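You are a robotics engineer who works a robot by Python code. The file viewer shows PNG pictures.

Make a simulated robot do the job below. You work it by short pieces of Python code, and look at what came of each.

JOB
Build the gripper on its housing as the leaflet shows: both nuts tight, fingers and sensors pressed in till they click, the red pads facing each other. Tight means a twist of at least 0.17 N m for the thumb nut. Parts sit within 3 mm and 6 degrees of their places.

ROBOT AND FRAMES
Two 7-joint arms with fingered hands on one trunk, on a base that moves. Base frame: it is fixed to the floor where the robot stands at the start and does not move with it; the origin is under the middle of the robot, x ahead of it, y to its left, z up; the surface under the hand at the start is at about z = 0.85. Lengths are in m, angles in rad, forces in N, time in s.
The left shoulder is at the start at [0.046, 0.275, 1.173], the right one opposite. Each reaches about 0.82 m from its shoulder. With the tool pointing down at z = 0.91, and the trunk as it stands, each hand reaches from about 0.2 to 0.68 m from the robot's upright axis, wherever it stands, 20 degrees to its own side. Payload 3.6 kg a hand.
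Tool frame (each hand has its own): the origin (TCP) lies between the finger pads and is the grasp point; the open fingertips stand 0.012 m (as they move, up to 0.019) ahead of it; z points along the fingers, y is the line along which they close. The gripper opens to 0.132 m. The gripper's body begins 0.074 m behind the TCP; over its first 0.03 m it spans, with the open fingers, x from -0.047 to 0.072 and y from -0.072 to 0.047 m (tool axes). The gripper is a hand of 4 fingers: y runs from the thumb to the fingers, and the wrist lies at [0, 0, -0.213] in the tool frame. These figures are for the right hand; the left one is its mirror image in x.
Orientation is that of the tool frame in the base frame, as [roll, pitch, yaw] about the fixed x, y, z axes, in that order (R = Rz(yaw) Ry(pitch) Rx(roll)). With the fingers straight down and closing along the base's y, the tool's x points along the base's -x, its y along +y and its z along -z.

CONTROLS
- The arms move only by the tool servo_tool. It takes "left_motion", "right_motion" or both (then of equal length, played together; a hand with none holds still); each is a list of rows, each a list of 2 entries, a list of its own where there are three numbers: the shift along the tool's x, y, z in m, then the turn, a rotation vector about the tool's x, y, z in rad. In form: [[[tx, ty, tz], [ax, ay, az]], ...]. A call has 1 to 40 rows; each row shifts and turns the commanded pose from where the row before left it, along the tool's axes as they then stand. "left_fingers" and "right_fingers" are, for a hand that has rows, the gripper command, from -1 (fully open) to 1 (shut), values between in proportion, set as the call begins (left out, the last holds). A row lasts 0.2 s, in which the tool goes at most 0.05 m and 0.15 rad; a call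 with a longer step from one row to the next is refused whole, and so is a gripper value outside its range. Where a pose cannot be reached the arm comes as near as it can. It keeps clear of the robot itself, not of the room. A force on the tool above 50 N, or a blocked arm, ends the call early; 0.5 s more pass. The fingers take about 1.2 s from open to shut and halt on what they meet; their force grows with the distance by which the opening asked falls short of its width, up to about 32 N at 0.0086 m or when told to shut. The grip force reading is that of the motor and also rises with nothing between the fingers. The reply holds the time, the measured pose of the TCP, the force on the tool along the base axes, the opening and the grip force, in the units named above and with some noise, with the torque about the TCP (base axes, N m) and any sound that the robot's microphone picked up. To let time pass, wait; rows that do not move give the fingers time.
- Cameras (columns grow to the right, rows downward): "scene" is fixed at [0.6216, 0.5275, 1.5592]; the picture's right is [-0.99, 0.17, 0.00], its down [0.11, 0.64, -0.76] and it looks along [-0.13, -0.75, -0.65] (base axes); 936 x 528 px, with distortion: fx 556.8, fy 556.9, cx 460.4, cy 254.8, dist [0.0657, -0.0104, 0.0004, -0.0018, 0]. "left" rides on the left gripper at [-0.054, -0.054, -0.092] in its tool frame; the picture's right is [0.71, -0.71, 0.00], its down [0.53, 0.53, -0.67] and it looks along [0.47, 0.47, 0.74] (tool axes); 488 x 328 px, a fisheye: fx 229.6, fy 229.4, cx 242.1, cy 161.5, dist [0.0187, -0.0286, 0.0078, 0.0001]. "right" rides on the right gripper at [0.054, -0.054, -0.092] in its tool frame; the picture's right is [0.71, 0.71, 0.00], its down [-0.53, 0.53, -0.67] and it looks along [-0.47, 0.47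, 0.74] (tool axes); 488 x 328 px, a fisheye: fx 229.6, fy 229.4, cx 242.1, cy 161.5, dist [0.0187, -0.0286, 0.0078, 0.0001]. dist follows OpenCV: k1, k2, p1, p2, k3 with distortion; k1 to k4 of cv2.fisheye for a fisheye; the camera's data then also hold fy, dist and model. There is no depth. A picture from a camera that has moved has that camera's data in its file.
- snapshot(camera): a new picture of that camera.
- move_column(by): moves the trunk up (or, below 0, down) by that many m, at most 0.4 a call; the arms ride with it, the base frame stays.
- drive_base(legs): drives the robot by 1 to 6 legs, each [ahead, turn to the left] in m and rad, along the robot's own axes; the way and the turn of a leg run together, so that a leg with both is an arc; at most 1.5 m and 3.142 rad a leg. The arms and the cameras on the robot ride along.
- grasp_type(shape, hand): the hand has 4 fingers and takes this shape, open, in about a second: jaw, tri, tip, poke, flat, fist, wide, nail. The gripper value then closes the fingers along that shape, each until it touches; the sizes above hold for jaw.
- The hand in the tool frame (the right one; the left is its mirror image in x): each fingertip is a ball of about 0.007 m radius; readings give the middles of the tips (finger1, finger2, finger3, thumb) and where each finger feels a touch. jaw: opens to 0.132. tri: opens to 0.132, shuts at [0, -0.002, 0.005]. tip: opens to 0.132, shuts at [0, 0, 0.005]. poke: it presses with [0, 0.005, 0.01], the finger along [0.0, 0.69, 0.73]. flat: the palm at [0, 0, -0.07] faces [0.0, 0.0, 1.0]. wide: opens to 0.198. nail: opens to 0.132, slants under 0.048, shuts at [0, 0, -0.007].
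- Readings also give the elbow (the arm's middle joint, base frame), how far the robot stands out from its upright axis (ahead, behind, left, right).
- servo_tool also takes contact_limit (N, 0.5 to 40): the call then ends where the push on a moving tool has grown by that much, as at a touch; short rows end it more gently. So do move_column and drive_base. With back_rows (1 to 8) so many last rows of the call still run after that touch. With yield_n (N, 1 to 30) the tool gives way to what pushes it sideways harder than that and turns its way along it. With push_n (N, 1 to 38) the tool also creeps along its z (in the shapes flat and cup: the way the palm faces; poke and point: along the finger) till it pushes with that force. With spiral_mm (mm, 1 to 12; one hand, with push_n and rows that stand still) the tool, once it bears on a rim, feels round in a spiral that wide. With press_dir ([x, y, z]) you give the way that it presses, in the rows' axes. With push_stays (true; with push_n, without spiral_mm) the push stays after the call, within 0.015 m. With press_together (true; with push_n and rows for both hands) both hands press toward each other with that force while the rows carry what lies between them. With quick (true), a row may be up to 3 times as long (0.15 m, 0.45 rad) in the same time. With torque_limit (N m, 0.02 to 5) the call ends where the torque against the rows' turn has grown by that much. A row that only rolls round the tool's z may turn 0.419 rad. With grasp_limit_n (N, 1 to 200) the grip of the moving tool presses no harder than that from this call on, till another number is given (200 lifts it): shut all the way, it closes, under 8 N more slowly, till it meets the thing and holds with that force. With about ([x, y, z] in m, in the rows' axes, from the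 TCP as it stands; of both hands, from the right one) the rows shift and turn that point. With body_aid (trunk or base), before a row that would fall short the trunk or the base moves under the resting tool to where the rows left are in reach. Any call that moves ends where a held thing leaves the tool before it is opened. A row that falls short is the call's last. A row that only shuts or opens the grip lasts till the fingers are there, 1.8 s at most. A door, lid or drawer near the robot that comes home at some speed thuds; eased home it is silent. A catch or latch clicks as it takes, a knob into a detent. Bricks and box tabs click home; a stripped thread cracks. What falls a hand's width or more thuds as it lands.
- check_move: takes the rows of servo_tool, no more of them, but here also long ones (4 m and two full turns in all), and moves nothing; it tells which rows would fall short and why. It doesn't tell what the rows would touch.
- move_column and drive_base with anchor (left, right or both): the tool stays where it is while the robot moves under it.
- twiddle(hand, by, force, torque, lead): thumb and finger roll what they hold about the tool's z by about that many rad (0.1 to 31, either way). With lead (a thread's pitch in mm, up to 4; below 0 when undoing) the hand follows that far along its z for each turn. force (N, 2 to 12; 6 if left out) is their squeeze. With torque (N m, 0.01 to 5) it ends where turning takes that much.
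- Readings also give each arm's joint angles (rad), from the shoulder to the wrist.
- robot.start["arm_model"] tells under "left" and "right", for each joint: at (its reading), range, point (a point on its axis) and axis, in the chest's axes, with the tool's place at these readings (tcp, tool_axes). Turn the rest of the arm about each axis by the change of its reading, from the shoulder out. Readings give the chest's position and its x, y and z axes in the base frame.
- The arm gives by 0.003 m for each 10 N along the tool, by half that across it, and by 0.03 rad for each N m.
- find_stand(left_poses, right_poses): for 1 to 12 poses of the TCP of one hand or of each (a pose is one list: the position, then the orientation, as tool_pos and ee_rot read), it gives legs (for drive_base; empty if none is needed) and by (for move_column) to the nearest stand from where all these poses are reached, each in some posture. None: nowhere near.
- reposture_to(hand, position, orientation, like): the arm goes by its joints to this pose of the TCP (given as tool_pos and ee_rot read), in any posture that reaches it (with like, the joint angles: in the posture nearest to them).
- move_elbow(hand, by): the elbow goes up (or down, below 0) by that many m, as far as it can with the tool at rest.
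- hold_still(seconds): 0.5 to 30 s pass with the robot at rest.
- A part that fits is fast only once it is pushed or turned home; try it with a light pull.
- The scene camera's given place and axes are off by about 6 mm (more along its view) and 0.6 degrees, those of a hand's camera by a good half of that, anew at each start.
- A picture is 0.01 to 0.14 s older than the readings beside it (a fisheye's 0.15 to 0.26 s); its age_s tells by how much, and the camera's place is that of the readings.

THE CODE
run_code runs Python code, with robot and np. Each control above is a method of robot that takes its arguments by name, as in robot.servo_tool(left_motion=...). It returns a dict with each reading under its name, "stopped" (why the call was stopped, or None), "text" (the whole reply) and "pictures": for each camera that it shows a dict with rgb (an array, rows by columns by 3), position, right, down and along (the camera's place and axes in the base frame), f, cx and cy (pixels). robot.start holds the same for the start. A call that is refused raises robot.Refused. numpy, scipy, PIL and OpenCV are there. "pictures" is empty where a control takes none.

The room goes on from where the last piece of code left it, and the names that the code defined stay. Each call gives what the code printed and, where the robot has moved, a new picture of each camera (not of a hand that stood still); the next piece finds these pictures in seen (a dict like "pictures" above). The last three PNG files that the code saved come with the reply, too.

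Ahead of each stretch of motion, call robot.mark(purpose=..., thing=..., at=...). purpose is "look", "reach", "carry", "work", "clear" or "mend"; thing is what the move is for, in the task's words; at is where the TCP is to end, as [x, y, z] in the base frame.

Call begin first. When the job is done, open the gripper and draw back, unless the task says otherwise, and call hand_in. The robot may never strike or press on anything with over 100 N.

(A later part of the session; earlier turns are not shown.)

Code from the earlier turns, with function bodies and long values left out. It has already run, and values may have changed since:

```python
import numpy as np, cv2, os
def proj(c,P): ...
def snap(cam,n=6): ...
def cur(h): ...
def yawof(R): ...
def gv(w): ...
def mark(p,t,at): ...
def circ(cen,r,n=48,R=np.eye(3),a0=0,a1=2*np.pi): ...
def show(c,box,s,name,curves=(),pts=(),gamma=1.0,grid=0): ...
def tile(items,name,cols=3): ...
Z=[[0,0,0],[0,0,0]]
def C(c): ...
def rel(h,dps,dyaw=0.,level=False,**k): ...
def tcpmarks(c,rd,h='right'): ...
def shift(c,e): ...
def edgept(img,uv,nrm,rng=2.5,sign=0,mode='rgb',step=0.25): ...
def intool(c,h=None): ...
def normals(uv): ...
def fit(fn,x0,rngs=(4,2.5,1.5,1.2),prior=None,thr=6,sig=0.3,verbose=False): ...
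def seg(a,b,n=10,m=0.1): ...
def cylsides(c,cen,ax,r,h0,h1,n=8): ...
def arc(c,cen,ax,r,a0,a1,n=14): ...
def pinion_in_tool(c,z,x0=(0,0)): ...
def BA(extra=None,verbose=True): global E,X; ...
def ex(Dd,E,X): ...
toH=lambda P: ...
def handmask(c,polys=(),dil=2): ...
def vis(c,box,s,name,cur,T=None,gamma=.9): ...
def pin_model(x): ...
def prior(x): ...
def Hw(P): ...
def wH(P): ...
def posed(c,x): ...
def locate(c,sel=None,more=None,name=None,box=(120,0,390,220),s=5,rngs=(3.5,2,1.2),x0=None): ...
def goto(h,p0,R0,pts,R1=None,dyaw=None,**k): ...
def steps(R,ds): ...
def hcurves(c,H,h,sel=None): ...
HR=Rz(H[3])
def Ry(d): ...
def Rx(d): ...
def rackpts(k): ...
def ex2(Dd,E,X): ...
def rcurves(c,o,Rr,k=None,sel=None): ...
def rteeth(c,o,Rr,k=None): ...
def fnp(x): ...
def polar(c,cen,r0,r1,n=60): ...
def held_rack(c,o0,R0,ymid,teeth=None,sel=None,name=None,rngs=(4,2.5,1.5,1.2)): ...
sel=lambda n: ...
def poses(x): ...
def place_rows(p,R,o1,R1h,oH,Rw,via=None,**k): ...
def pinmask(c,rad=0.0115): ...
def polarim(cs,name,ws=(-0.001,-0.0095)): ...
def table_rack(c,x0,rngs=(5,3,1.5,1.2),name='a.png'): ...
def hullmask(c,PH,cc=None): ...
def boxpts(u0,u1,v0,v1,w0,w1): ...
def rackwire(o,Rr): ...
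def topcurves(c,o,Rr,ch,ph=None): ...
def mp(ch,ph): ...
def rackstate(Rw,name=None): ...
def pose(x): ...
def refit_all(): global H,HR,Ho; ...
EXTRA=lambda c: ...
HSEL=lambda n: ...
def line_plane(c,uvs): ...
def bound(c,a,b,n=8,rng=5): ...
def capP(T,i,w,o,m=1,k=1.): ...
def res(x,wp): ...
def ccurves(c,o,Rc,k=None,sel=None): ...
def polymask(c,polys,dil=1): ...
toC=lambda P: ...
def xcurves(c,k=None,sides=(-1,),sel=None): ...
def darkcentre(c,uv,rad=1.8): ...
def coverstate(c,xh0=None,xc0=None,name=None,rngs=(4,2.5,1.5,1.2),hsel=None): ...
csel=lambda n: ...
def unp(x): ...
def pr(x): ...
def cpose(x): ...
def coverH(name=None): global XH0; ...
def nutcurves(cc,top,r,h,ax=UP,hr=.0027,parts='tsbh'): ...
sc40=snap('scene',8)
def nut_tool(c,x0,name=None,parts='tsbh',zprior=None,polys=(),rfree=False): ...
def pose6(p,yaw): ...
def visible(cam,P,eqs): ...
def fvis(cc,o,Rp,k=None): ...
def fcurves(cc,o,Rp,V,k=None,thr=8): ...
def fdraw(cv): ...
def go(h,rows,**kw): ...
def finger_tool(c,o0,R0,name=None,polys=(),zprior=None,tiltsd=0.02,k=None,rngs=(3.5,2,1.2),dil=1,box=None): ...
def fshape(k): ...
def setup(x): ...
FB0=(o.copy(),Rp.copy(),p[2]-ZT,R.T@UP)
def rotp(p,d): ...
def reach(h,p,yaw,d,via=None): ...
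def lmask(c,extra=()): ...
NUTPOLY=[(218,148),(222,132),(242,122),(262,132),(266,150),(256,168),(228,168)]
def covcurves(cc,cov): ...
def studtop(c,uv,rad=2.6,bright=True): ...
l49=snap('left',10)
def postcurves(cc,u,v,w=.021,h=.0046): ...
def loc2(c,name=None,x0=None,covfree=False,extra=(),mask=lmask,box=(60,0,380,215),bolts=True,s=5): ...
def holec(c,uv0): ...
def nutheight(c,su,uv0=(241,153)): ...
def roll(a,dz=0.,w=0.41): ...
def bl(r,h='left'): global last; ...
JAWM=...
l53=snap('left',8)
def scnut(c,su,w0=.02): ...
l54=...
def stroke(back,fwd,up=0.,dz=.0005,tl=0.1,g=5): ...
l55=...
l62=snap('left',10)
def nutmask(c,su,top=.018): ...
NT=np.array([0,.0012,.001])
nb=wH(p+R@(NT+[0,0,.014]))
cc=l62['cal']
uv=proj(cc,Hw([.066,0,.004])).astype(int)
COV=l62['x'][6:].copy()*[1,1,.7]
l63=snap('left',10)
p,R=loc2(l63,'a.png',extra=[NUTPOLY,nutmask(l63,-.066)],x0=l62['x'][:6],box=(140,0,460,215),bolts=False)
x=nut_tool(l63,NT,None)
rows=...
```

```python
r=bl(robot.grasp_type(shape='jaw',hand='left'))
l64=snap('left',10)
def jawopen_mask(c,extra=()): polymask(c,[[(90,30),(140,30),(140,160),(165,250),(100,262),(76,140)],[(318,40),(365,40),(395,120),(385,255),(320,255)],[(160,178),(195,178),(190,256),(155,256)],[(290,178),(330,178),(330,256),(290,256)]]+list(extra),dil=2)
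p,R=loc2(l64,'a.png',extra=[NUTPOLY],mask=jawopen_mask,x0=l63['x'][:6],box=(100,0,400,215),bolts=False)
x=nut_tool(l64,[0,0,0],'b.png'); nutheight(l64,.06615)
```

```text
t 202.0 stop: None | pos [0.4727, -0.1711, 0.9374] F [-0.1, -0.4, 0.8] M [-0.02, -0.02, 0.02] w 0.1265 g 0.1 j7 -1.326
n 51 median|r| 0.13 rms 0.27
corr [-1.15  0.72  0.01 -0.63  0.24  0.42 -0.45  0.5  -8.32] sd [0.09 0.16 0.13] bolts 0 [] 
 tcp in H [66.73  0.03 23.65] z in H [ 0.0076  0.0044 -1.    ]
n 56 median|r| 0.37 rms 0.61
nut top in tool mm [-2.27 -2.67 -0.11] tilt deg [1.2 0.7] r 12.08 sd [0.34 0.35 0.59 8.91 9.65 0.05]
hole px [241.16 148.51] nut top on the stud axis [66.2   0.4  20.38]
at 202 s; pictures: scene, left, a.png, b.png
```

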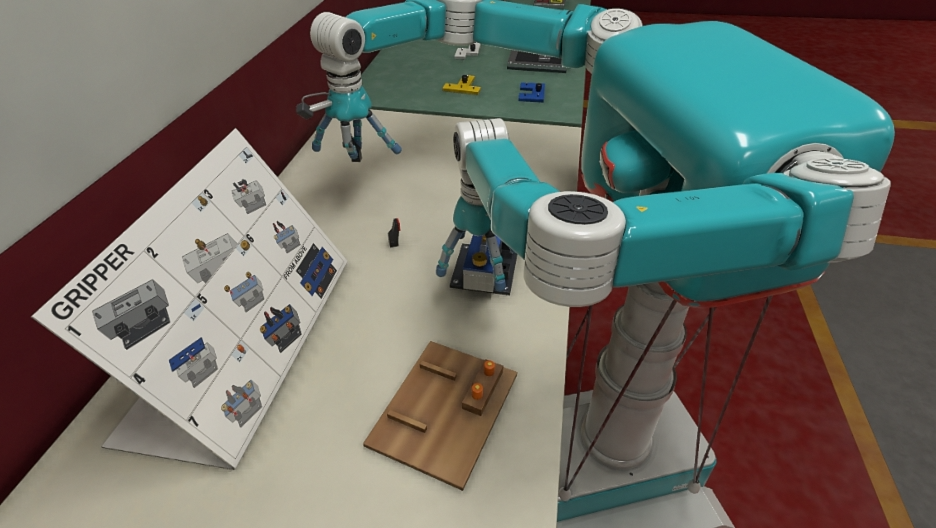

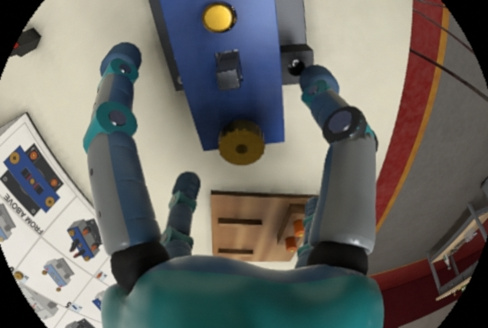

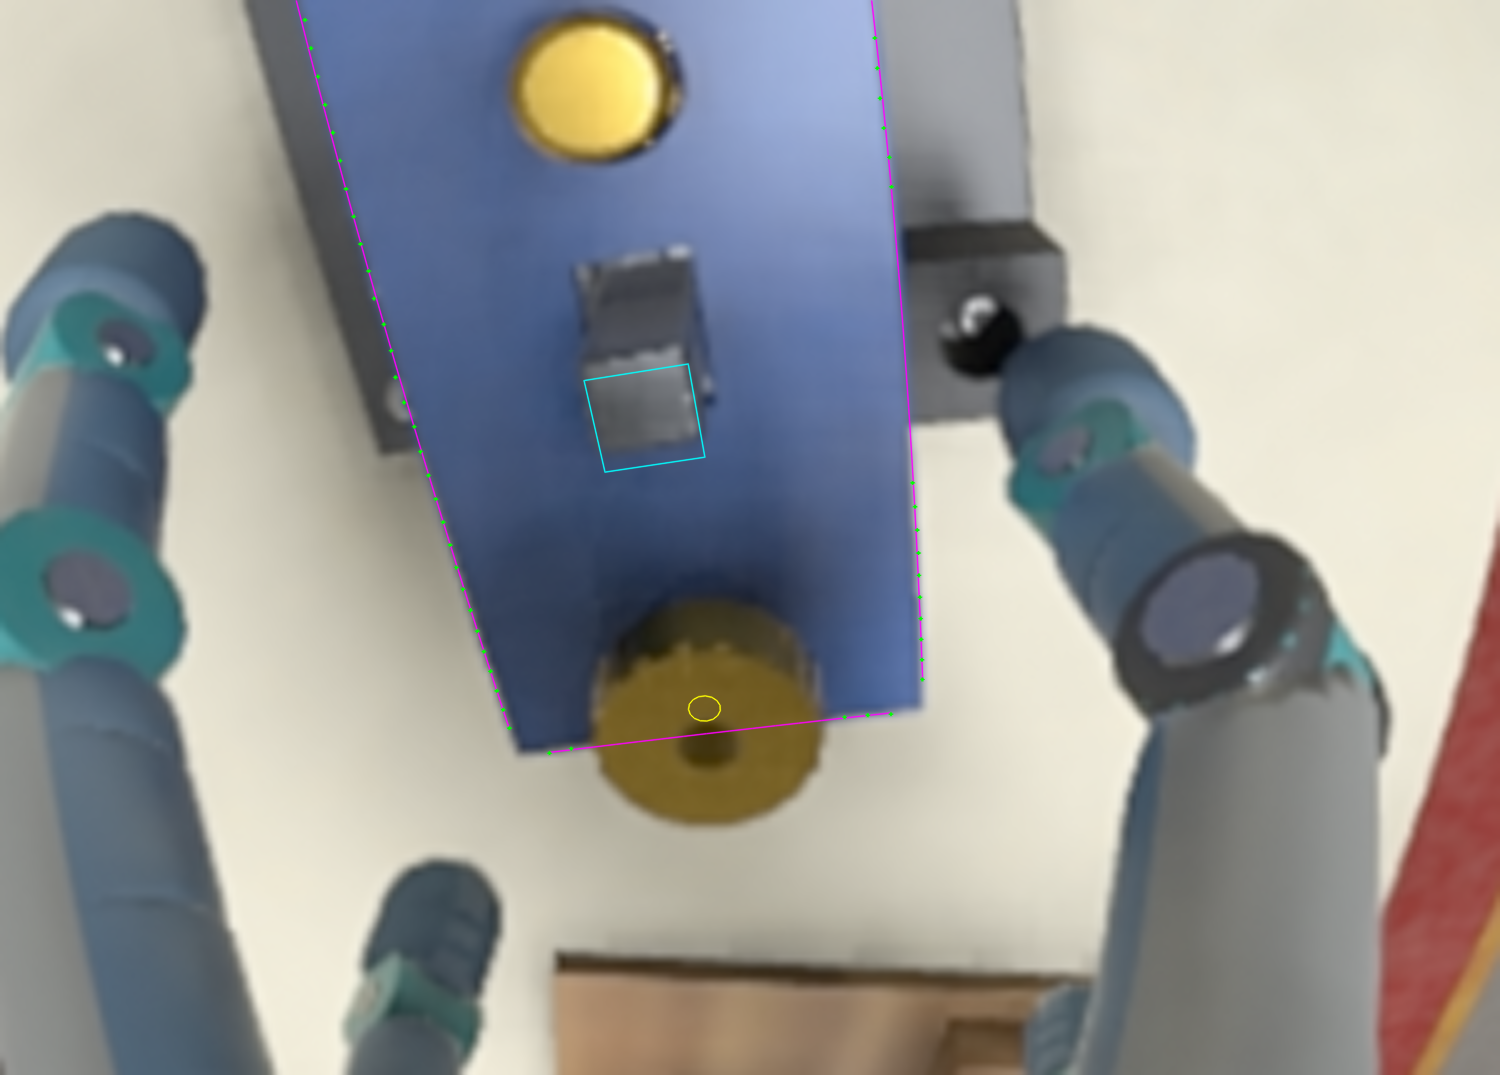

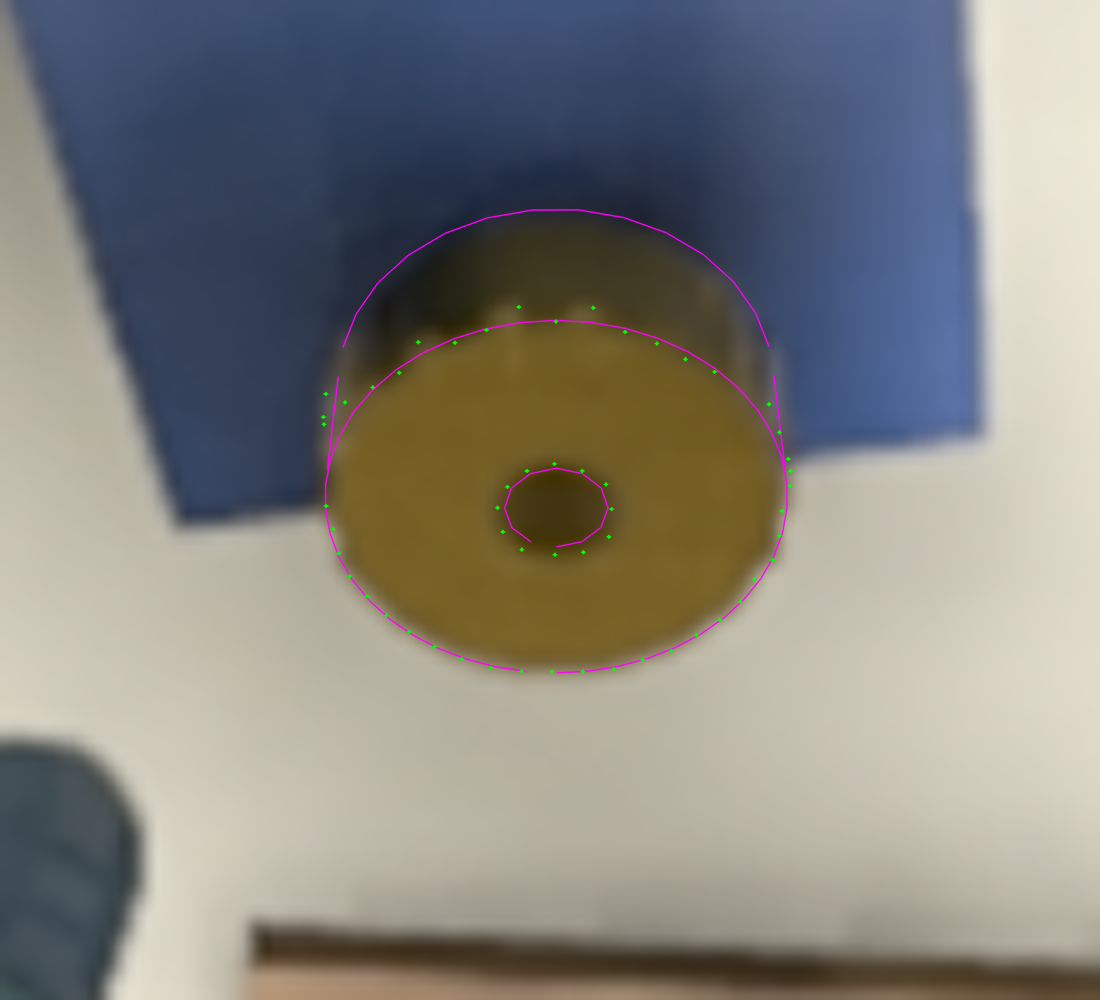

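```python
SK=dict(u=.040,v=.0375,w=-.0172,hu=.0106,v1=.0491,r=.005)
def sockcurves(cc,k=None,which=(1,-1),parts='he'):
    k=k or SK; out=[]
    for s in which:
        u=s*k['u']
        if 'h' in parts: out.append((f'hole{s}',proj(cc,Hw(circ((u,k['v'],k['w']),k['r'],25)[:-1])),dict(thr=6)))
        if 'e' in parts:
            out.append((f'out{s}',proj(cc,Hw(seg((u-k['hu'],k['v1'],k['w']),(u+k['hu'],k['v1'],k['w']),10,.12))),dict(thr=6)))
            for t in (1,-1): out.append((f'side{s}',proj(cc,Hw(seg((u+t*k['hu'],.029,k['w']),(u+t*k['hu'],k['v1'],k['w']),10,.12))),dict(thr=6)))
    return out
VS_=[l49,l53,l54,l55]; keys_=list(SK); s0=np.array([SK[k] for k in keys_])
for c in VS_: lmask(c,[NUTPOLY]+JAWM)
cs=C(sc40); sc40.pop('mask',None)
def fn(x):
    k=dict(zip(keys_,x)); return [(c,uv,o) for c in VS_ for n,uv,o in sockcurves(c['cal'],k)]+[(sc40,uv,dict(o,w=2.)) for n,uv,o in sockcurves(cs,k,parts='h')]
x,sd,T=fit(fn,s0,rngs=(3,2,1.2),prior=lambda x:(x-s0)/.002,verbose=True); print(dict(zip(keys_,np.round(x*1000,2))),np.round(sd*1000,2))
SK=dict(zip(keys_,x)); items=[]
for c,cc,half,s in ((l53,l53['cal'],28,9),(l55,l55['cal'],28,9),(sc40,cs,14,18)):
    for sg in (1,-1):
        uv=proj(cc,Hw([sg*SK['u'],SK['v'],SK['w']])).astype(int); items.append((c,(uv[0]-half,uv[1]-half,uv[0]+half,uv[1]+half),s,[u for n,u,o in sockcurves(cc,which=(sg,))],(),.6))
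tile([items[i] for i in (0,2,4,1,3,5)],'a.png',3)
for nm in ('r26','r27','r28','r29','r30'):
    c=globals()[nm]
    if 'cal' in c: print(nm,np.round(wH(c['cal']['position'])*1000),[proj(c['cal'],Hw([sg*SK['u'],SK['v'],SK['w']])).round() for sg in (1,-1)])
```

```text
n 457 median|r| 0.22 rms 0.43
{'u': np.float64(39.8), 'v': np.float64(38.02), 'w': np.float64(-18.05), 'hu': np.float64(10.89), 'v1': np.float64(48.43), 'r': np.float64(5.17)} [0.02 0.03 0.04 0.02 0.04 0.02]
r26 [ 18.  47. 144.] [array([261.,  -4.]), array([182.,  77.])]
r27 [ 15.  48. 128.] [array([266.,  -1.]), array([179.,  89.])]
r28 [ 15.  49. 115.] [array([271.,  -1.]), array([176.,  96.])]
r29 [ 15.  47. 112.] [array([269.,  -4.]), array([173.,  96.])]
r30 [ 85.  50. 127.] [array([221.,  44.]), array([157., 117.])]
at 202 s; pictures: a.png
```

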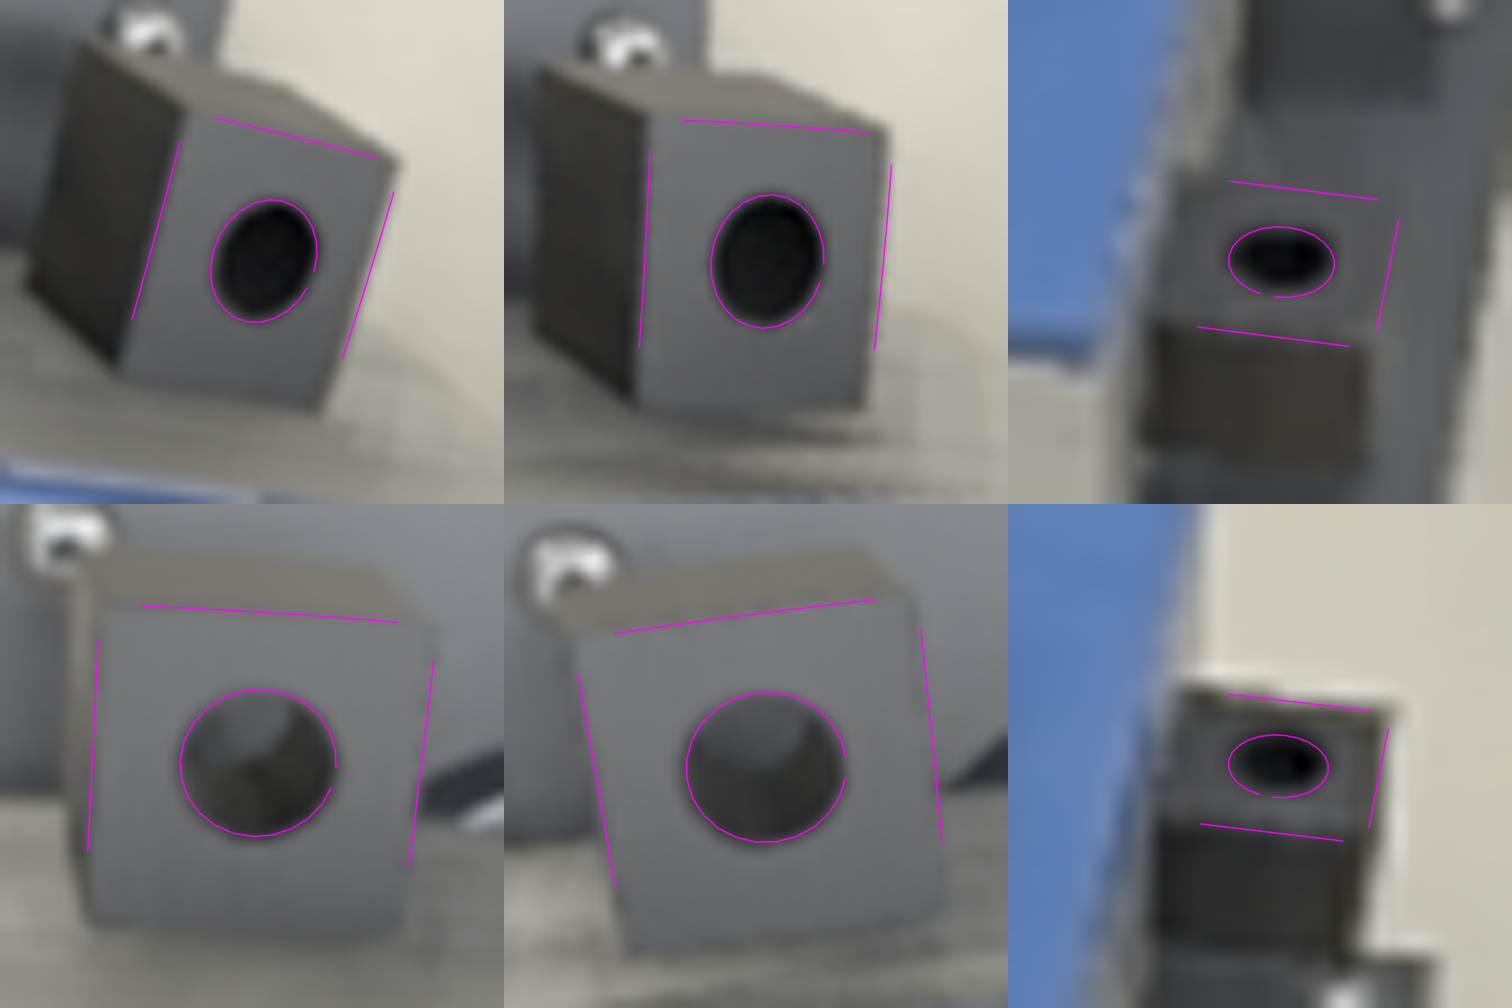

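```python
SK.update(u=.0399,v=.038,w=-.018)
def loc3(c,name=None,x0=None,covfree=False,polys=(),box=(60,0,380,215),s=5,socks=(1,-1),rngs=(5,2.5,1.5,1.2),wall=True,draw=()):
    """tool pose from cover edges, housing wall and sockets; polys mask the hand and what it holds"""
    cc0=posed(c,np.zeros(6) if x0 is None else x0)[0]; cl=wH(cc0['position']); side=1 if cl[1]>0 else -1
    base=list(polys); polymask(c,base,dil=2); m0=c['mask'].copy()
    polymask(c,base+[hullmask(c,np.array([(su*.04+a,v,w) for a in (-.012,.012) for v in (.026,.050) for w in (-.017,-.037)]),cc0) for su in (1,-1)],dil=2)
    cw=dict(rgb=c['rgb'],rgbf=c['rgbf'],mask=c['mask'].copy() if side>0 else m0)
    polymask(c,base+[hullmask(c,np.array([(u,v,w) for u in np.linspace(-.079,.079,9) for v in (-.026,.027) for w in (.004,0)]),cc0)],dil=1); ck=dict(rgb=c['rgb'],rgbf=c['rgbf'],mask=c['mask'].copy())
    c['mask']=m0; x0=np.r_[np.zeros(6) if x0 is None else x0,COV]
    def fn(x):
        cc=posed(c,x[:6])[0]
        return [(c,uv,o) for n,uv,o in covcurves(cc,x[6:])]+[(cw,uv,dict(o,thr=4)) for n,uv,o in (xcurves(cc,sides=(side,)) if wall and abs(cl[1])>.035 else [])]+[(ck,uv,o) for n,uv,o in sockcurves(cc,which=socks)]
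    pc=np.array([.0005,.0005,.006]) if covfree else np.array([1e-5,1e-5,1e-4])
    x,sd,T=fit(fn,x0,rngs=rngs,prior=lambda x:np.r_[x[:3]/0.002,x[3:6]/0.0012,(x[6:]-COV)/pc],verbose=True); cc,p,R=posed(c,x[:6]); c['cal'],c['p'],c['R'],c['x']=cc,p,R,x
    print('corr',np.round(x*1000,2),'sd',np.round(sd[:3]*1000,2),'\n tcp in H',np.round(wH(p)*1000,2),'z in H',np.round(HR.T@R[:,2],4),'yaw %.2f'%yawof(R))
    if name: vis(c,box,s,name,[uv for _,uv,_ in fn(x)]+[(proj(cc,Hw(P)),(0,255,255)) for P in draw],T,gamma=.7)
    return p,R
JO=[[(90,30),(140,30),(140,160),(165,250),(100,262),(76,140)],[(298,70),(312,62),(330,68),(345,100),(378,135),(385,255),(320,255),(325,140)],[(160,178),(195,168),(200,190),(190,256),(155,256)],[(300,190),(330,190),(330,256),(290,256)]]
p,R=loc3(l64,'a.png',x0=l64['x'][:6],polys=JO+[NUTPOLY],box=(100,0,400,215),socks=(1,),draw=[circ((0,0,.014),.006,30)]); nutheight(l64,.06615)
```

```text
n 93 median|r| 0.14 rms 0.45
corr [-0.7   1.75 -0.17 -0.83 -0.3   0.71 -0.45  0.49 -8.34] sd [0.05 0.09 0.11] 
 tcp in H [67.85 -0.01 23.46] z in H [ 0.0076  0.0038 -1.    ] yaw 105.32
hole px [241.16 148.51] nut top on the stud axis [66.21  0.52 21.53]
at 202 s; pictures: a.png
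```

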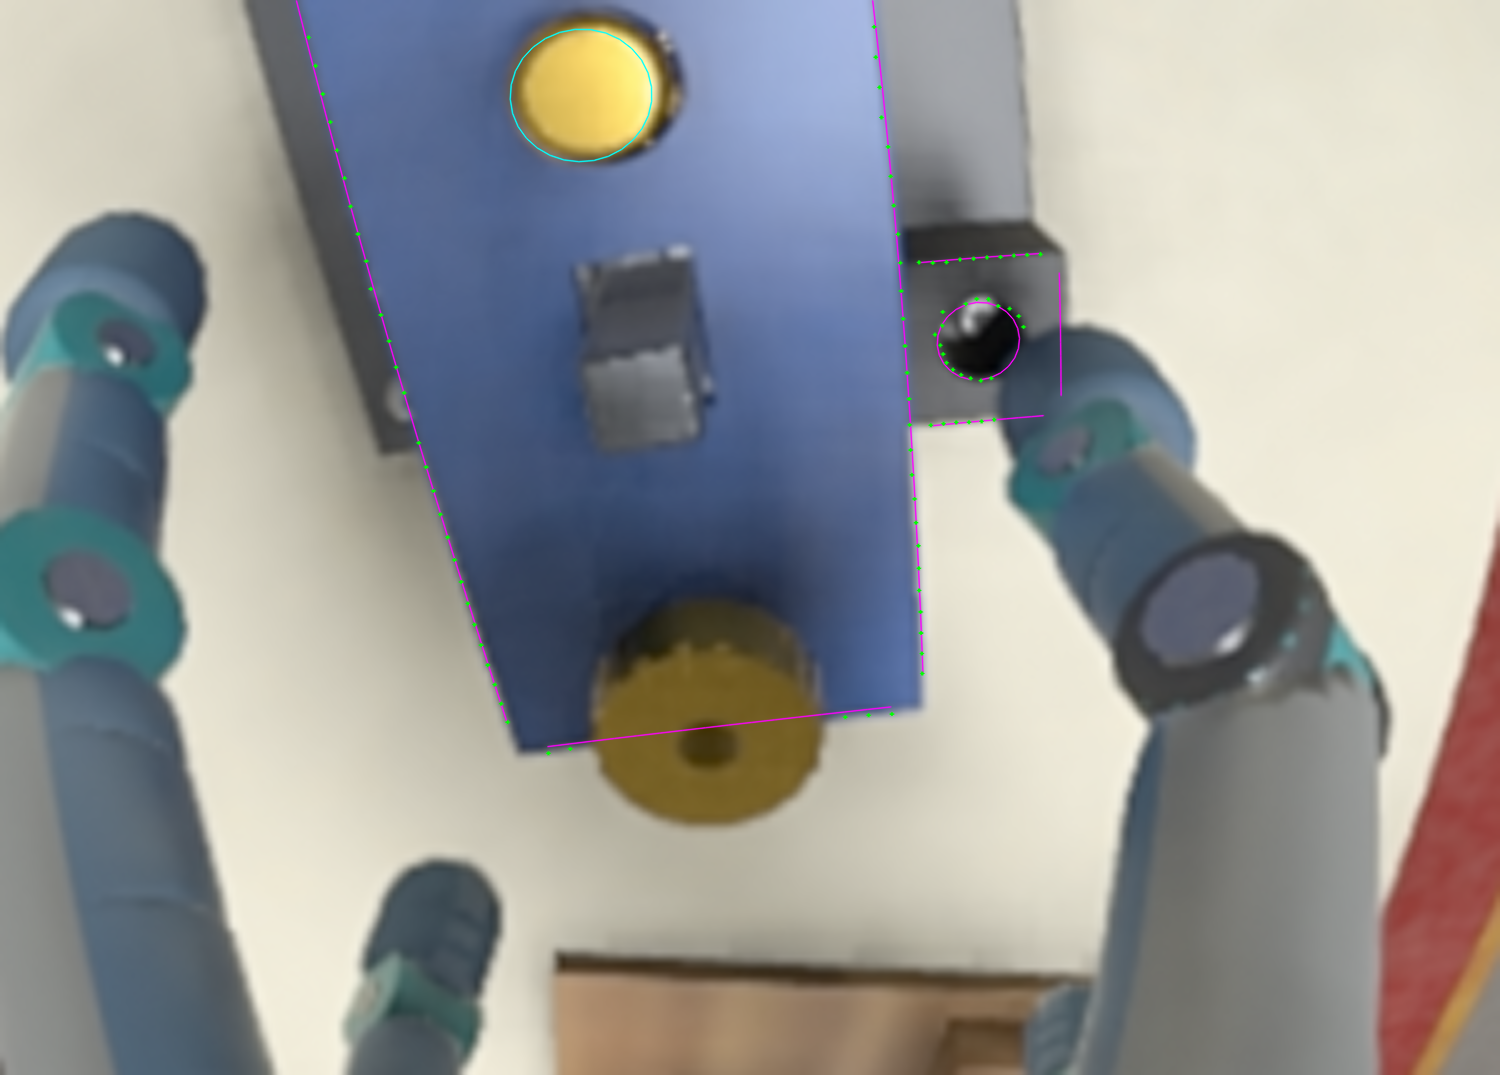

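```python
bl(robot.servo_tool(left_motion=steps(R,[HR@np.array([-.0018,0,-.0008])])+[Z],left_fingers=gv(.03)))
bl(robot.servo_tool(left_motion=[Z],left_fingers=1,grasp_limit_n=5))
r=bl(robot.servo_tool(left_motion=roll(1.54,.0002),torque_limit=0.1))
if not r['stopped']:
    r=bl(robot.servo_tool(left_motion=[Z],left_fingers=gv(.0285)))
    l65=snap('left',8); sc65=snap('scene',10)
    JC=JAWM+[[(246,116),(262,106),(300,114),(340,115),(360,150),(372,250),(305,255),(303,160),(262,150)],[(222,148),(234,168),(200,256),(165,256),(196,165)]]
    p,R=loc3(l65,'b.png',polys=[NUTPOLY,nutmask(l65,-.066)]+JC,x0=np.zeros(6),box=(40,10,340,210)); nutheight(l65,.06615); print(scnut(sc65,.066,.022))
```

```text
t 202.9 stop: None | pos [0.47, -0.1722, 0.9374] F [-0.2, 0.3, -0.3] M [-0.02, -0.02, 0.04] w 0.0942 g 0.0 j7 -1.321
t 206.0 stop: None | pos [0.47, -0.1722, 0.9371] F [-1.0, 0.1, -0.1] M [0.01, 0.02, 0.04] w 0.0189 g 5.2 j7 -1.321
   > left_touch: [[-0.01, -0.0009, 0.006], [-0.0012, 0.0119, 0.0052], [0.0126, 0.0008, 0.0042], [0.0015, -0.0109, 0.0044]]
t 207.6 stop: None | pos [0.469, -0.1719, 0.9349] F [-1.3, 1.4, 3.3] M [0.03, 0.01, 0.01] w 0.0197 g 4.7 j7 -2.857
   > left_touch: [[-0.0113, -0.001, 0.0048], [-0.0007, 0.0114, 0.0053], [0.0132, 0.0013, 0.0047], [0.0016, -0.0108, 0.0049]]
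t 208.7 stop: None | pos [0.4677, -0.172, 0.935] F [0.5, -0.6, -0.2] M [-0.01, 0.0, -0.01] w 0.0287 g 0.0 j7 -2.854
n 218 median|r| 0.39 rms 0.57
corr [-0.06  0.6  -0.51 -1.36 -1.27 -2.4  -0.45  0.49 -8.33] sd [0.08 0.07 0.14] 
 tcp in H [64.74 -0.2  20.13] z in H [ 0.0005 -0.0016 -1.    ] yaw 17.03
hole px [242.59 154.54] nut top on the stud axis [65.81  0.14 21.71]
(array([479.23, 256.51]), 22.24)
at 209 s; pictures: scene, left, b.png
```

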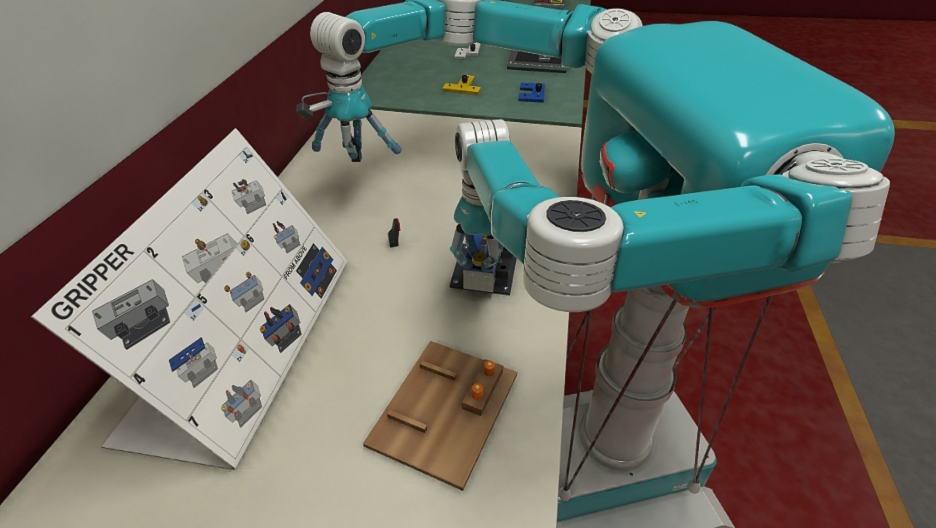

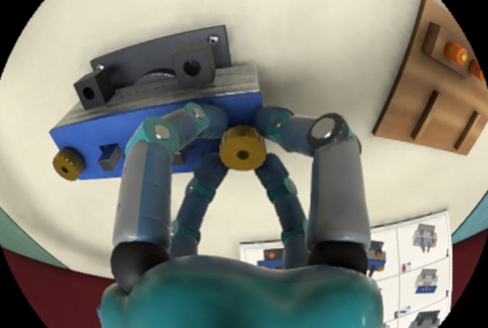

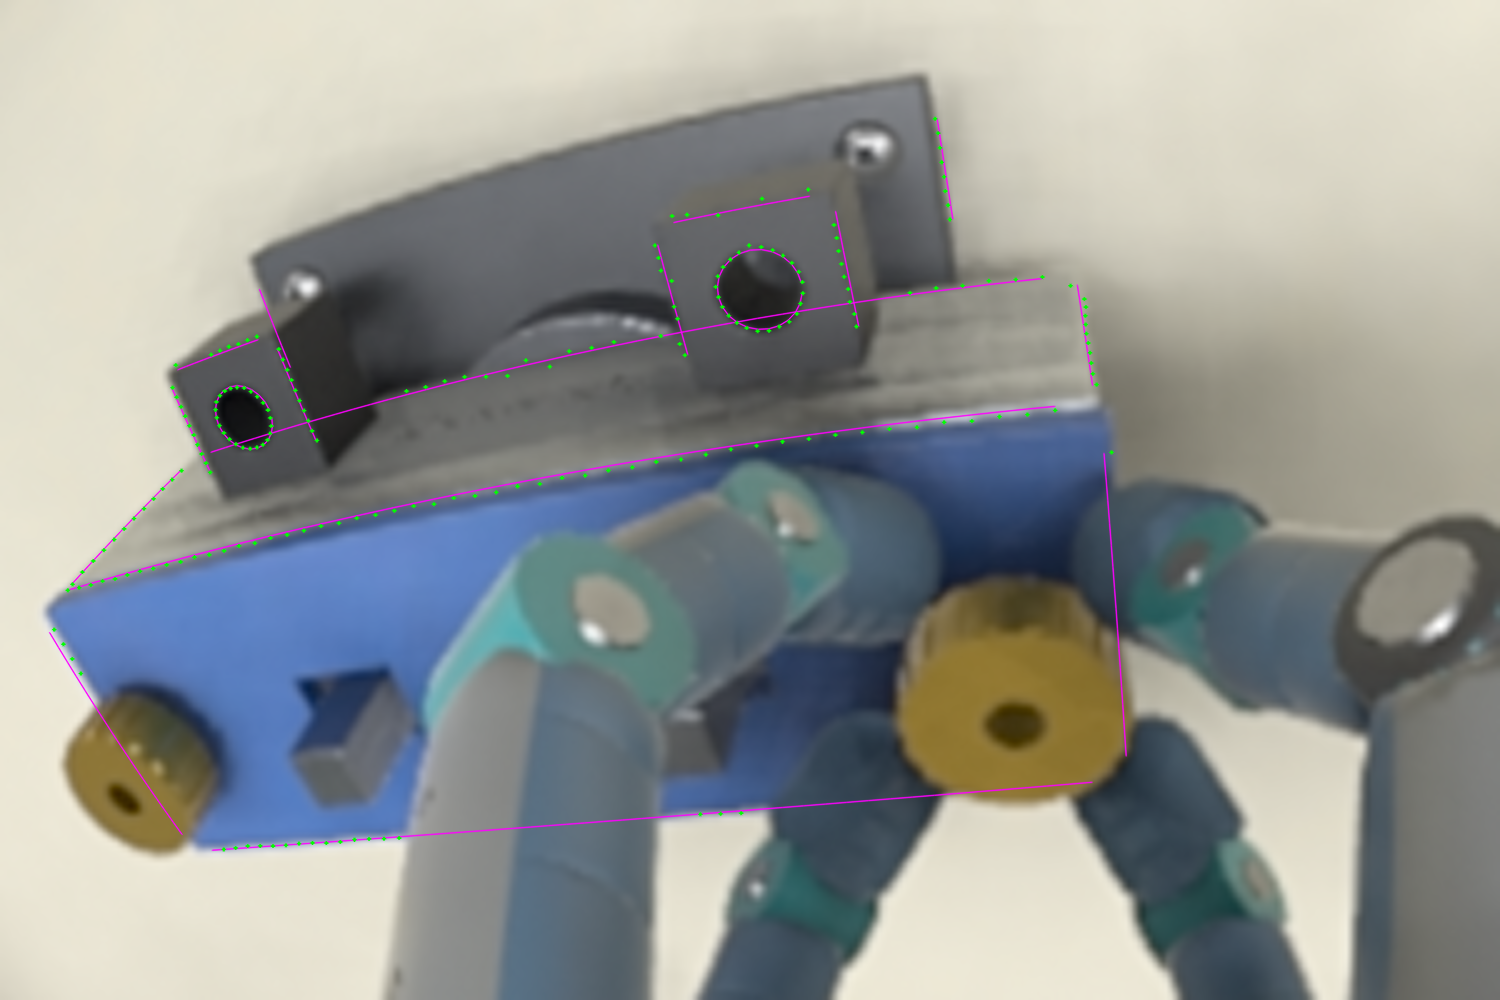

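```python
def stroke(back,fwd,d=(0,0,0),dz=.0005,tl=0.1,g=5,w=.41,op=.0285):
    p,R=cur('left'); rows=roll(-back); rows[0]=[(R.T@HR@np.array(d,float)).tolist(),rows[0][1]]; t=robot.check_move(left_motion=rows+roll(fwd,dz,w))['text']
    if 'every row is in reach' not in t: print('NOT MOVED',t); return False
    if bl(robot.servo_tool(left_motion=rows))['stopped']: return False
    bl(robot.servo_tool(left_motion=[Z],left_fingers=1,grasp_limit_n=g))
    if bl(robot.servo_tool(left_motion=roll(fwd,dz,w),torque_limit=tl))['stopped']: return False
    bl(robot.servo_tool(left_motion=[Z],left_fingers=gv(op))); return True
def state2(name=None):
    c=snap('left',8); s=snap('scene',10)
    loc3(c,name,polys=[NUTPOLY,nutmask(c,-.066)]+JC,x0=np.zeros(6),box=(40,10,340,210)); nutheight(c,.06615); print(scnut(s,.066,.021)); return c
ok=stroke(5.74,5.74,d=(.0008,0,.0015),dz=.0007)
if ok:
    l66=state2()
    ok=stroke(5.74,5.74,dz=.0007)
    if ok: l67=state2('b.png')
```

```text
t 212.4 stop: None | pos [0.4703, -0.1728, 0.9376] F [-0.3, 0.4, 0.3] M [-0.01, -0.02, 0.02] w 0.0293 g 0.1 j7 2.869
t 213.4 stop: None | pos [0.469, -0.1725, 0.9358] F [-0.2, 1.0, 0.1] M [0.0, 0.03, -0.02] w 0.0216 g 3.7 j7 2.869
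   > left_touch: [[-0.0112, 0.0001, 0.0051], [0.0001, 0.0111, 0.0051], [0.0111, -0.0002, 0.0052], [0.0001, -0.011, 0.0043]]
t 217.0 stop: None | pos [0.4693, -0.1723, 0.9356] F [-0.6, -0.9, -0.5] M [-0.02, 0.04, 0.02] w 0.0195 g 3.6 j7 -2.866
   > left_touch: [[-0.0118, 0.0001, 0.0047], [0.0002, 0.0112, 0.0051], [0.0106, -0.0001, 0.0055], [0.0001, -0.0116, 0.0047]]
t 218.0 stop: None | pos [0.4694, -0.1721, 0.9363] F [0.5, 0.8, 0.8] M [0.01, -0.01, -0.02] w 0.0283 g 0.1 j7 -2.861
n 219 median|r| 0.4 rms 0.6
corr [ 0.81  0.7  -1.65 -0.8  -1.28 -2.04 -0.45  0.49 -8.33] sd [0.08 0.07 0.14] 
 tcp in H [66.42 -0.89 21.82] z in H [ 0.0069  0.0001 -1.    ] yaw 16.93
hole px [239.13 151.06] nut top on the stud axis [65.74  0.16 21.12]
(array([479.32, 256.96]), 21.24)
t 221.6 stop: None | pos [0.4694, -0.172, 0.9381] F [0.7, -0.1, -1.0] M [0.0, 0.03, 0.0] w 0.0285 g 0.0 j7 2.871
t 222.6 stop: None | pos [0.4693, -0.1721, 0.9381] F [-0.2, 0.2, -0.1] M [-0.02, -0.01, -0.04] w 0.0201 g 3.2 j7 2.868
   > left_touch: [[-0.0115, 0.0006, 0.0061], [0.0011, 0.0121, 0.0049], [0.0118, -0.0011, 0.0054], [-0.0012, -0.0112, 0.0044]]
t 226.2 stop: None | pos [0.4695, -0.1715, 0.9353] F [-1.1, 0.1, 0.5] M [-0.03, 0.0, 0.03] w 0.0219 g 3.1 j7 -2.862
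   > left_touch: [[-0.0108, 0.0001, 0.0051], [0.0017, 0.0118, 0.0048], [0.0109, -0.0018, 0.005], [-0.0014, -0.0109, 0.0039]]
t 227.4 stop: None | pos [0.4694, -0.1713, 0.9357] F [0.3, 0.3, -0.1] M [0.01, -0.04, 0.02] w 0.0287 g 0.0 j7 -2.859
n 220 median|r| 0.37 rms 0.56
corr [-0.18 -0.4  -0.83 -1.1  -1.3  -2.57 -0.45  0.49 -8.33] sd [0.07 0.07 0.14] 
 tcp in H [65.99 -0.28 21.5 ] z in H [-0.0023 -0.001  -1.    ] yaw 17.00
hole px [240.22 150.91] nut top on the stud axis [65.8   0.15 20.01]
(array([479.38, 257.35]), 20.36)
at 227 s; pictures: scene, b.png
```

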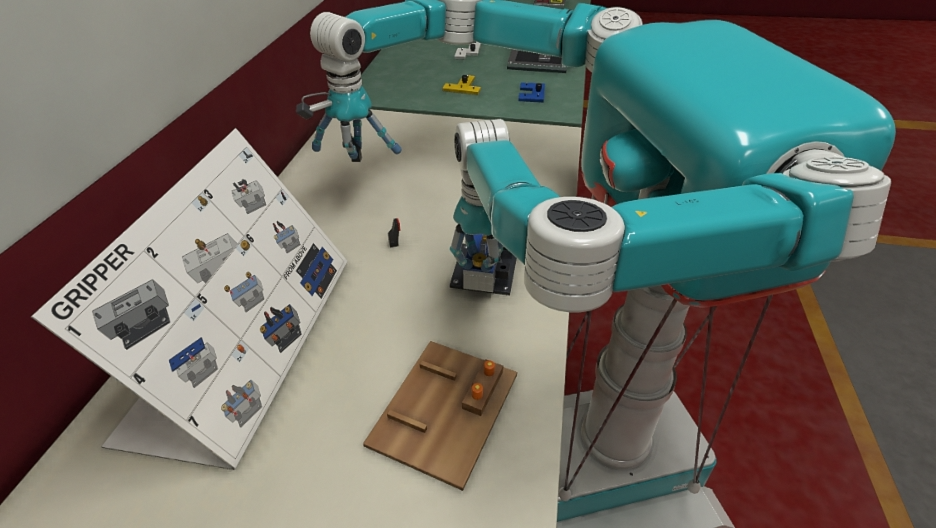

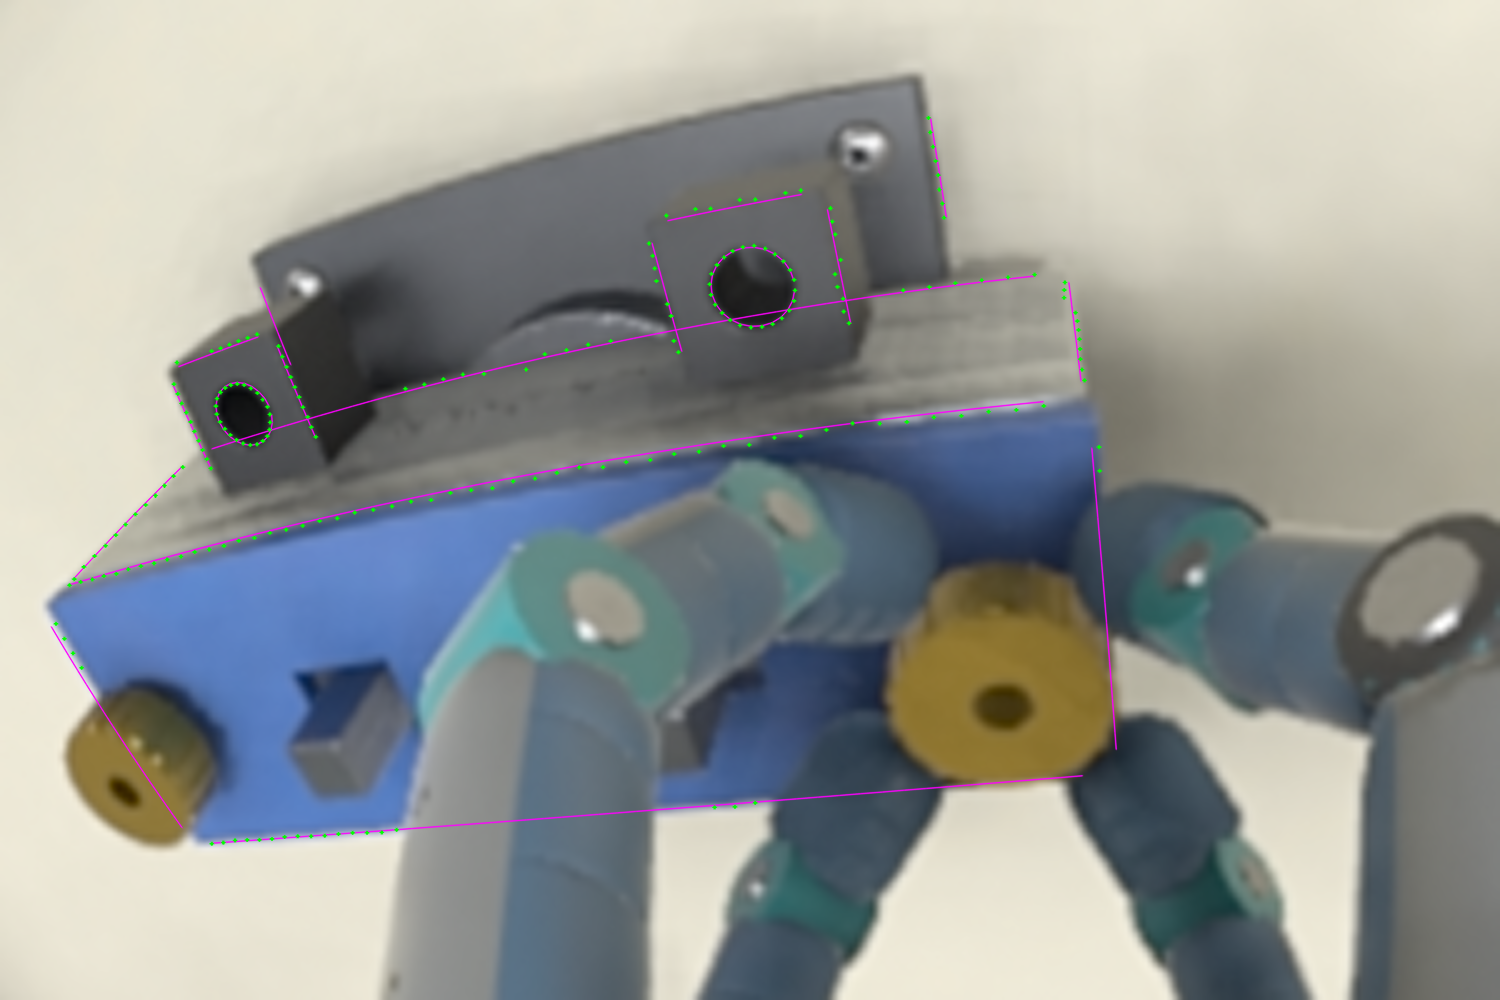

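```python
ok=stroke(5.78,5.82,dz=.0008)
if ok:
    l68=state2()
    ok=stroke(5.82,5.82,dz=.0005,w=.3)
    if ok: l69=state2('b.png')
```

```text
t 231.0 stop: None | pos [0.4693, -0.1712, 0.9354] F [-0.6, -0.3, -0.2] M [-0.03, 0.0, 0.02] w 0.0279 g 0.0 j7 2.913
t 231.9 stop: None | pos [0.4698, -0.1716, 0.9362] F [0.0, 0.7, 0.0] M [0.01, -0.02, 0.04] w 0.0199 g 5.4 j7 2.909
   > left_touch: [[-0.0123, 0.001, 0.0047], [0.0002, 0.0128, 0.0055], [0.0127, 0.0009, 0.0051], [0.001, -0.0109, 0.0044]]
t 235.7 stop: None | pos [0.4702, -0.1714, 0.9355] F [-2.8, 0.9, 1.5] M [0.01, 0.02, 0.0] w 0.0189 g 5.0 j7 -2.904
   > left_touch: [[-0.0116, 0.0008, 0.0054], [-0.0001, 0.013, 0.0048], [0.0114, 0.0016, 0.0047], [0.0002, -0.0104, 0.0062]]
t 237.0 stop: None | pos [0.4705, -0.1712, 0.9338] F [0.5, 0.1, -0.3] M [-0.01, -0.03, 0.02] w 0.0268 g 0.1 j7 -2.904
n 216 median|r| 0.39 rms 0.63
corr [ 1.35 -0.82 -1.17 -1.55 -1.42 -1.01 -0.45  0.49 -8.33] sd [0.07 0.07 0.14] 
 tcp in H [66.86 -1.09 19.35] z in H [-0.0006 -0.0015 -1.    ] yaw 14.40
hole px [238.35 151.66] nut top on the stud axis [65.83  0.16 19.28]
(array([479.2 , 257.74]), 19.48)
t 240.6 stop: None | pos [0.469, -0.1723, 0.9368] F [-0.1, 0.3, 0.5] M [0.01, -0.01, 0.01] w 0.0293 g 0.1 j7 2.908
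t 241.7 stop: None | pos [0.4691, -0.1722, 0.9368] F [-1.0, -0.2, -0.4] M [0.02, 0.02, 0.02] w 0.0179 g 3.5 j7 2.902
   > left_touch: [[-0.0119, -0.0002, 0.0055], [-0.0004, 0.011, 0.005], [0.011, 0.0005, 0.0055], [0.0003, -0.0112, 0.0051]]
t 246.4 stop: stopped in row 21 (left hand): the torque grew by the amount asked; the commanded pose is now the measured one | pos [0.4696, -0.1709, 0.9353] F [-0.2, 0.2, 0.3] M [-0.03, -0.02, 0.01] w 0.0197 g 5.3 j7 -2.71
   > left_touch: [[-0.0117, -0.0006, 0.0043], [0.0001, 0.0105, 0.0049], [0.0105, 0.0003, 0.0052], [-0.0011, -0.0113, 0.0051]]
at 246 s; pictures: scene, left
```

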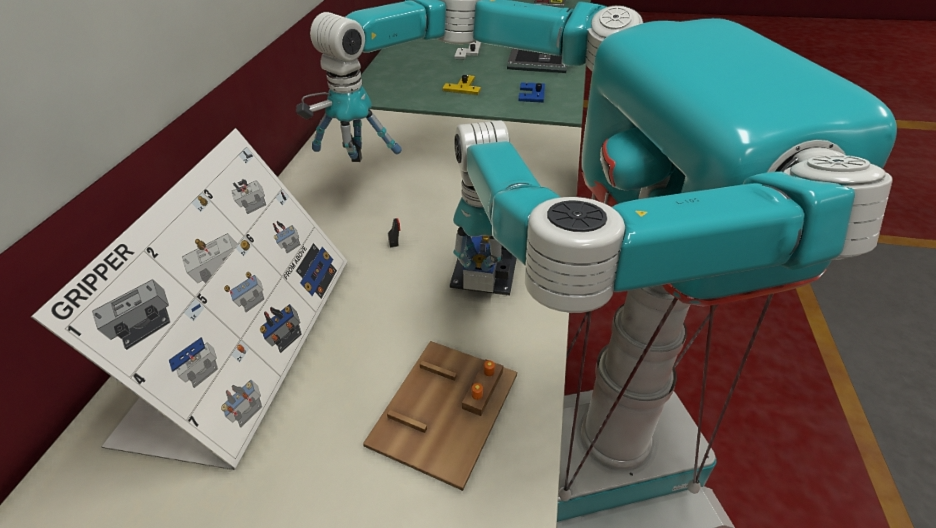

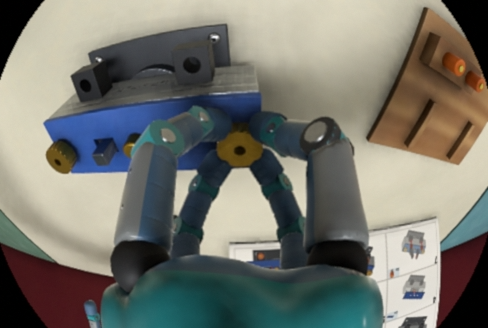

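```python
bl(robot.servo_tool(left_motion=[Z,Z],left_fingers=1,grasp_limit_n=16))
rows=[[[0,0,0],[0,0,.03]]]*7+[Z,Z,Z]
print(robot.check_move(left_motion=rows)['text'].split('\n')[0])
r=bl(robot.servo_tool(left_motion=rows,torque_limit=0.3))
r=bl(robot.hold_still(seconds=0.5))
```

```text
t 247.3 stop: None | pos [0.4695, -0.1708, 0.9348] F [-1.0, 0.1, -0.2] M [-0.02, 0.02, 0.02] w 0.0197 g 15.8 j7 -2.71
   > left_touch: [[-0.0123, 0.0001, 0.0041], [-0.0004, 0.0121, 0.0038], [0.0111, 0.0007, 0.0048], [0.0005, -0.0112, 0.0038]]
every row is in reach
t 251.0 stop: None | pos [0.4696, -0.1708, 0.935] F [-0.2, -1.8, 0.0] M [0.0, 0.02, 0.28] w 0.0197 g 16.3 j7 -2.918
   > left_touch: [[-0.0114, -0.0008, 0.0045], [-0.0009, 0.0118, 0.0043], [0.0114, 0.0007, 0.0048], [0.001, -0.0114, 0.0048]]
t 251.5 stop: None | pos [0.4696, -0.1708, 0.935] F [0.5, -1.0, -0.3] M [-0.01, -0.03, 0.3] w 0.0197 g 16.5 j7 -2.918
   > left_touch: [[-0.0118, -0.001, 0.0048], [-0.0013, 0.0119, 0.0043], [0.0107, 0.0017, 0.005], [0.001, -0.0108, 0.0045]]
at 252 s; pictures: scene, left
```

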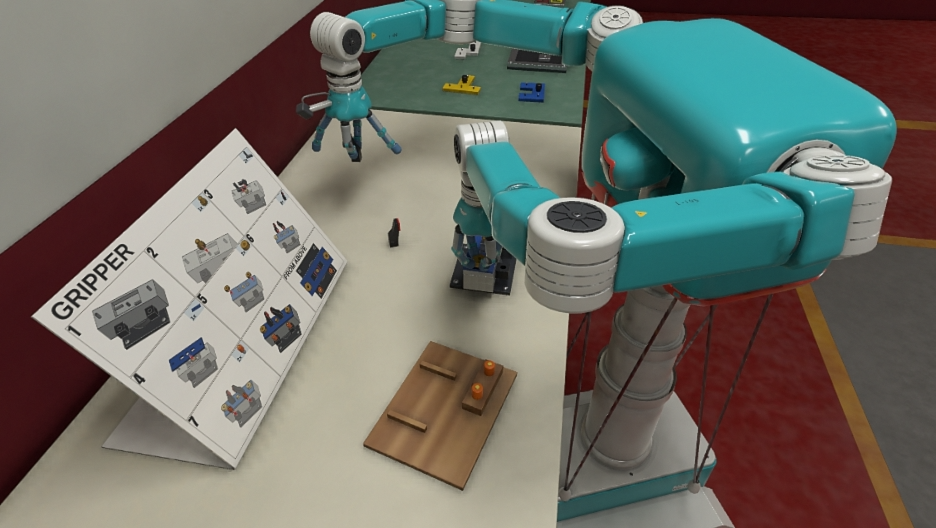

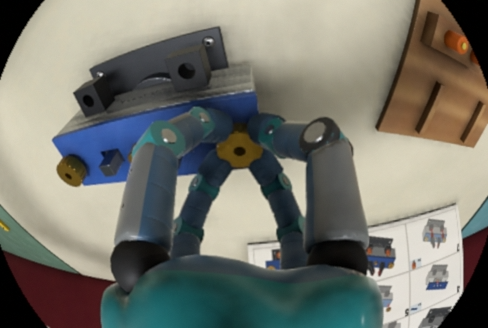

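```python
p,R=cur('left'); mark('clear','thumb nut',p)
r=bl(robot.grasp_type(shape='tip',hand='left'))
l70=snap('left',8); sc70=snap('scene',10); r70=snap('right',10)
TO=[[(74,30),(140,30),(140,160),(165,250),(100,262),(76,140)],[(318,40),(365,40),(395,120),(385,255),(320,255)],[(160,178),(195,168),(200,190),(190,256),(155,256)]]
p,R=loc3(l70,'b.png',polys=TO+[NUTPOLY,nutmask(l70,-.066)],x0=np.zeros(6),box=(40,10,340,210),covfree=True); nutheight(l70,.06615,(240,151)); print(scnut(sc70,.066,.0185))
oF,RF=finger_tool(r70,FB0[0],FB0[1],'a.png',box=(190,95,310,215)); print(FB0[0]*1000,FB0[1][:,2],FB0[2],FB0[3])
```

```text
t 252.4 stop: None | pos [0.4698, -0.1705, 0.935] F [0.7, 0.7, -0.1] M [-0.02, -0.01, 0.03] w 0.1236 g 0.1 j7 -2.927
n 127 median|r| 0.23 rms 0.47
corr [  1.04  -0.31   0.46  -0.21  -1.11  -1.87   0.09  -0.31 -13.84] sd [0.07 0.09 0.18] 
 tcp in H [66.72 -0.53 21.61] z in H [-0.0037  0.0039 -1.    ] yaw 13.37
hole px [238.66 149.4 ] nut top on the stud axis [65.74  0.19 18.99]
(array([479.18, 258.02]), 18.84)
n 108 median|r| 0.24 rms 0.41
base centre [-0.67  0.17 25.69] pinch-level axis point [-0.15  0.03  3.2 ] up [ 0.023 -0.007 -1.   ] pad dir deg -0.85 sd [0.1 0.1 0.2 2.6 1.5 3.4]
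[-0.6904  0.06   26.1173] [ 0.0158  0.0118 -0.9998] 0.027566425292521957 [-0.0011 -0.0017 -1.    ]
at 252 s; pictures: scene, left, b.png, a.png
```

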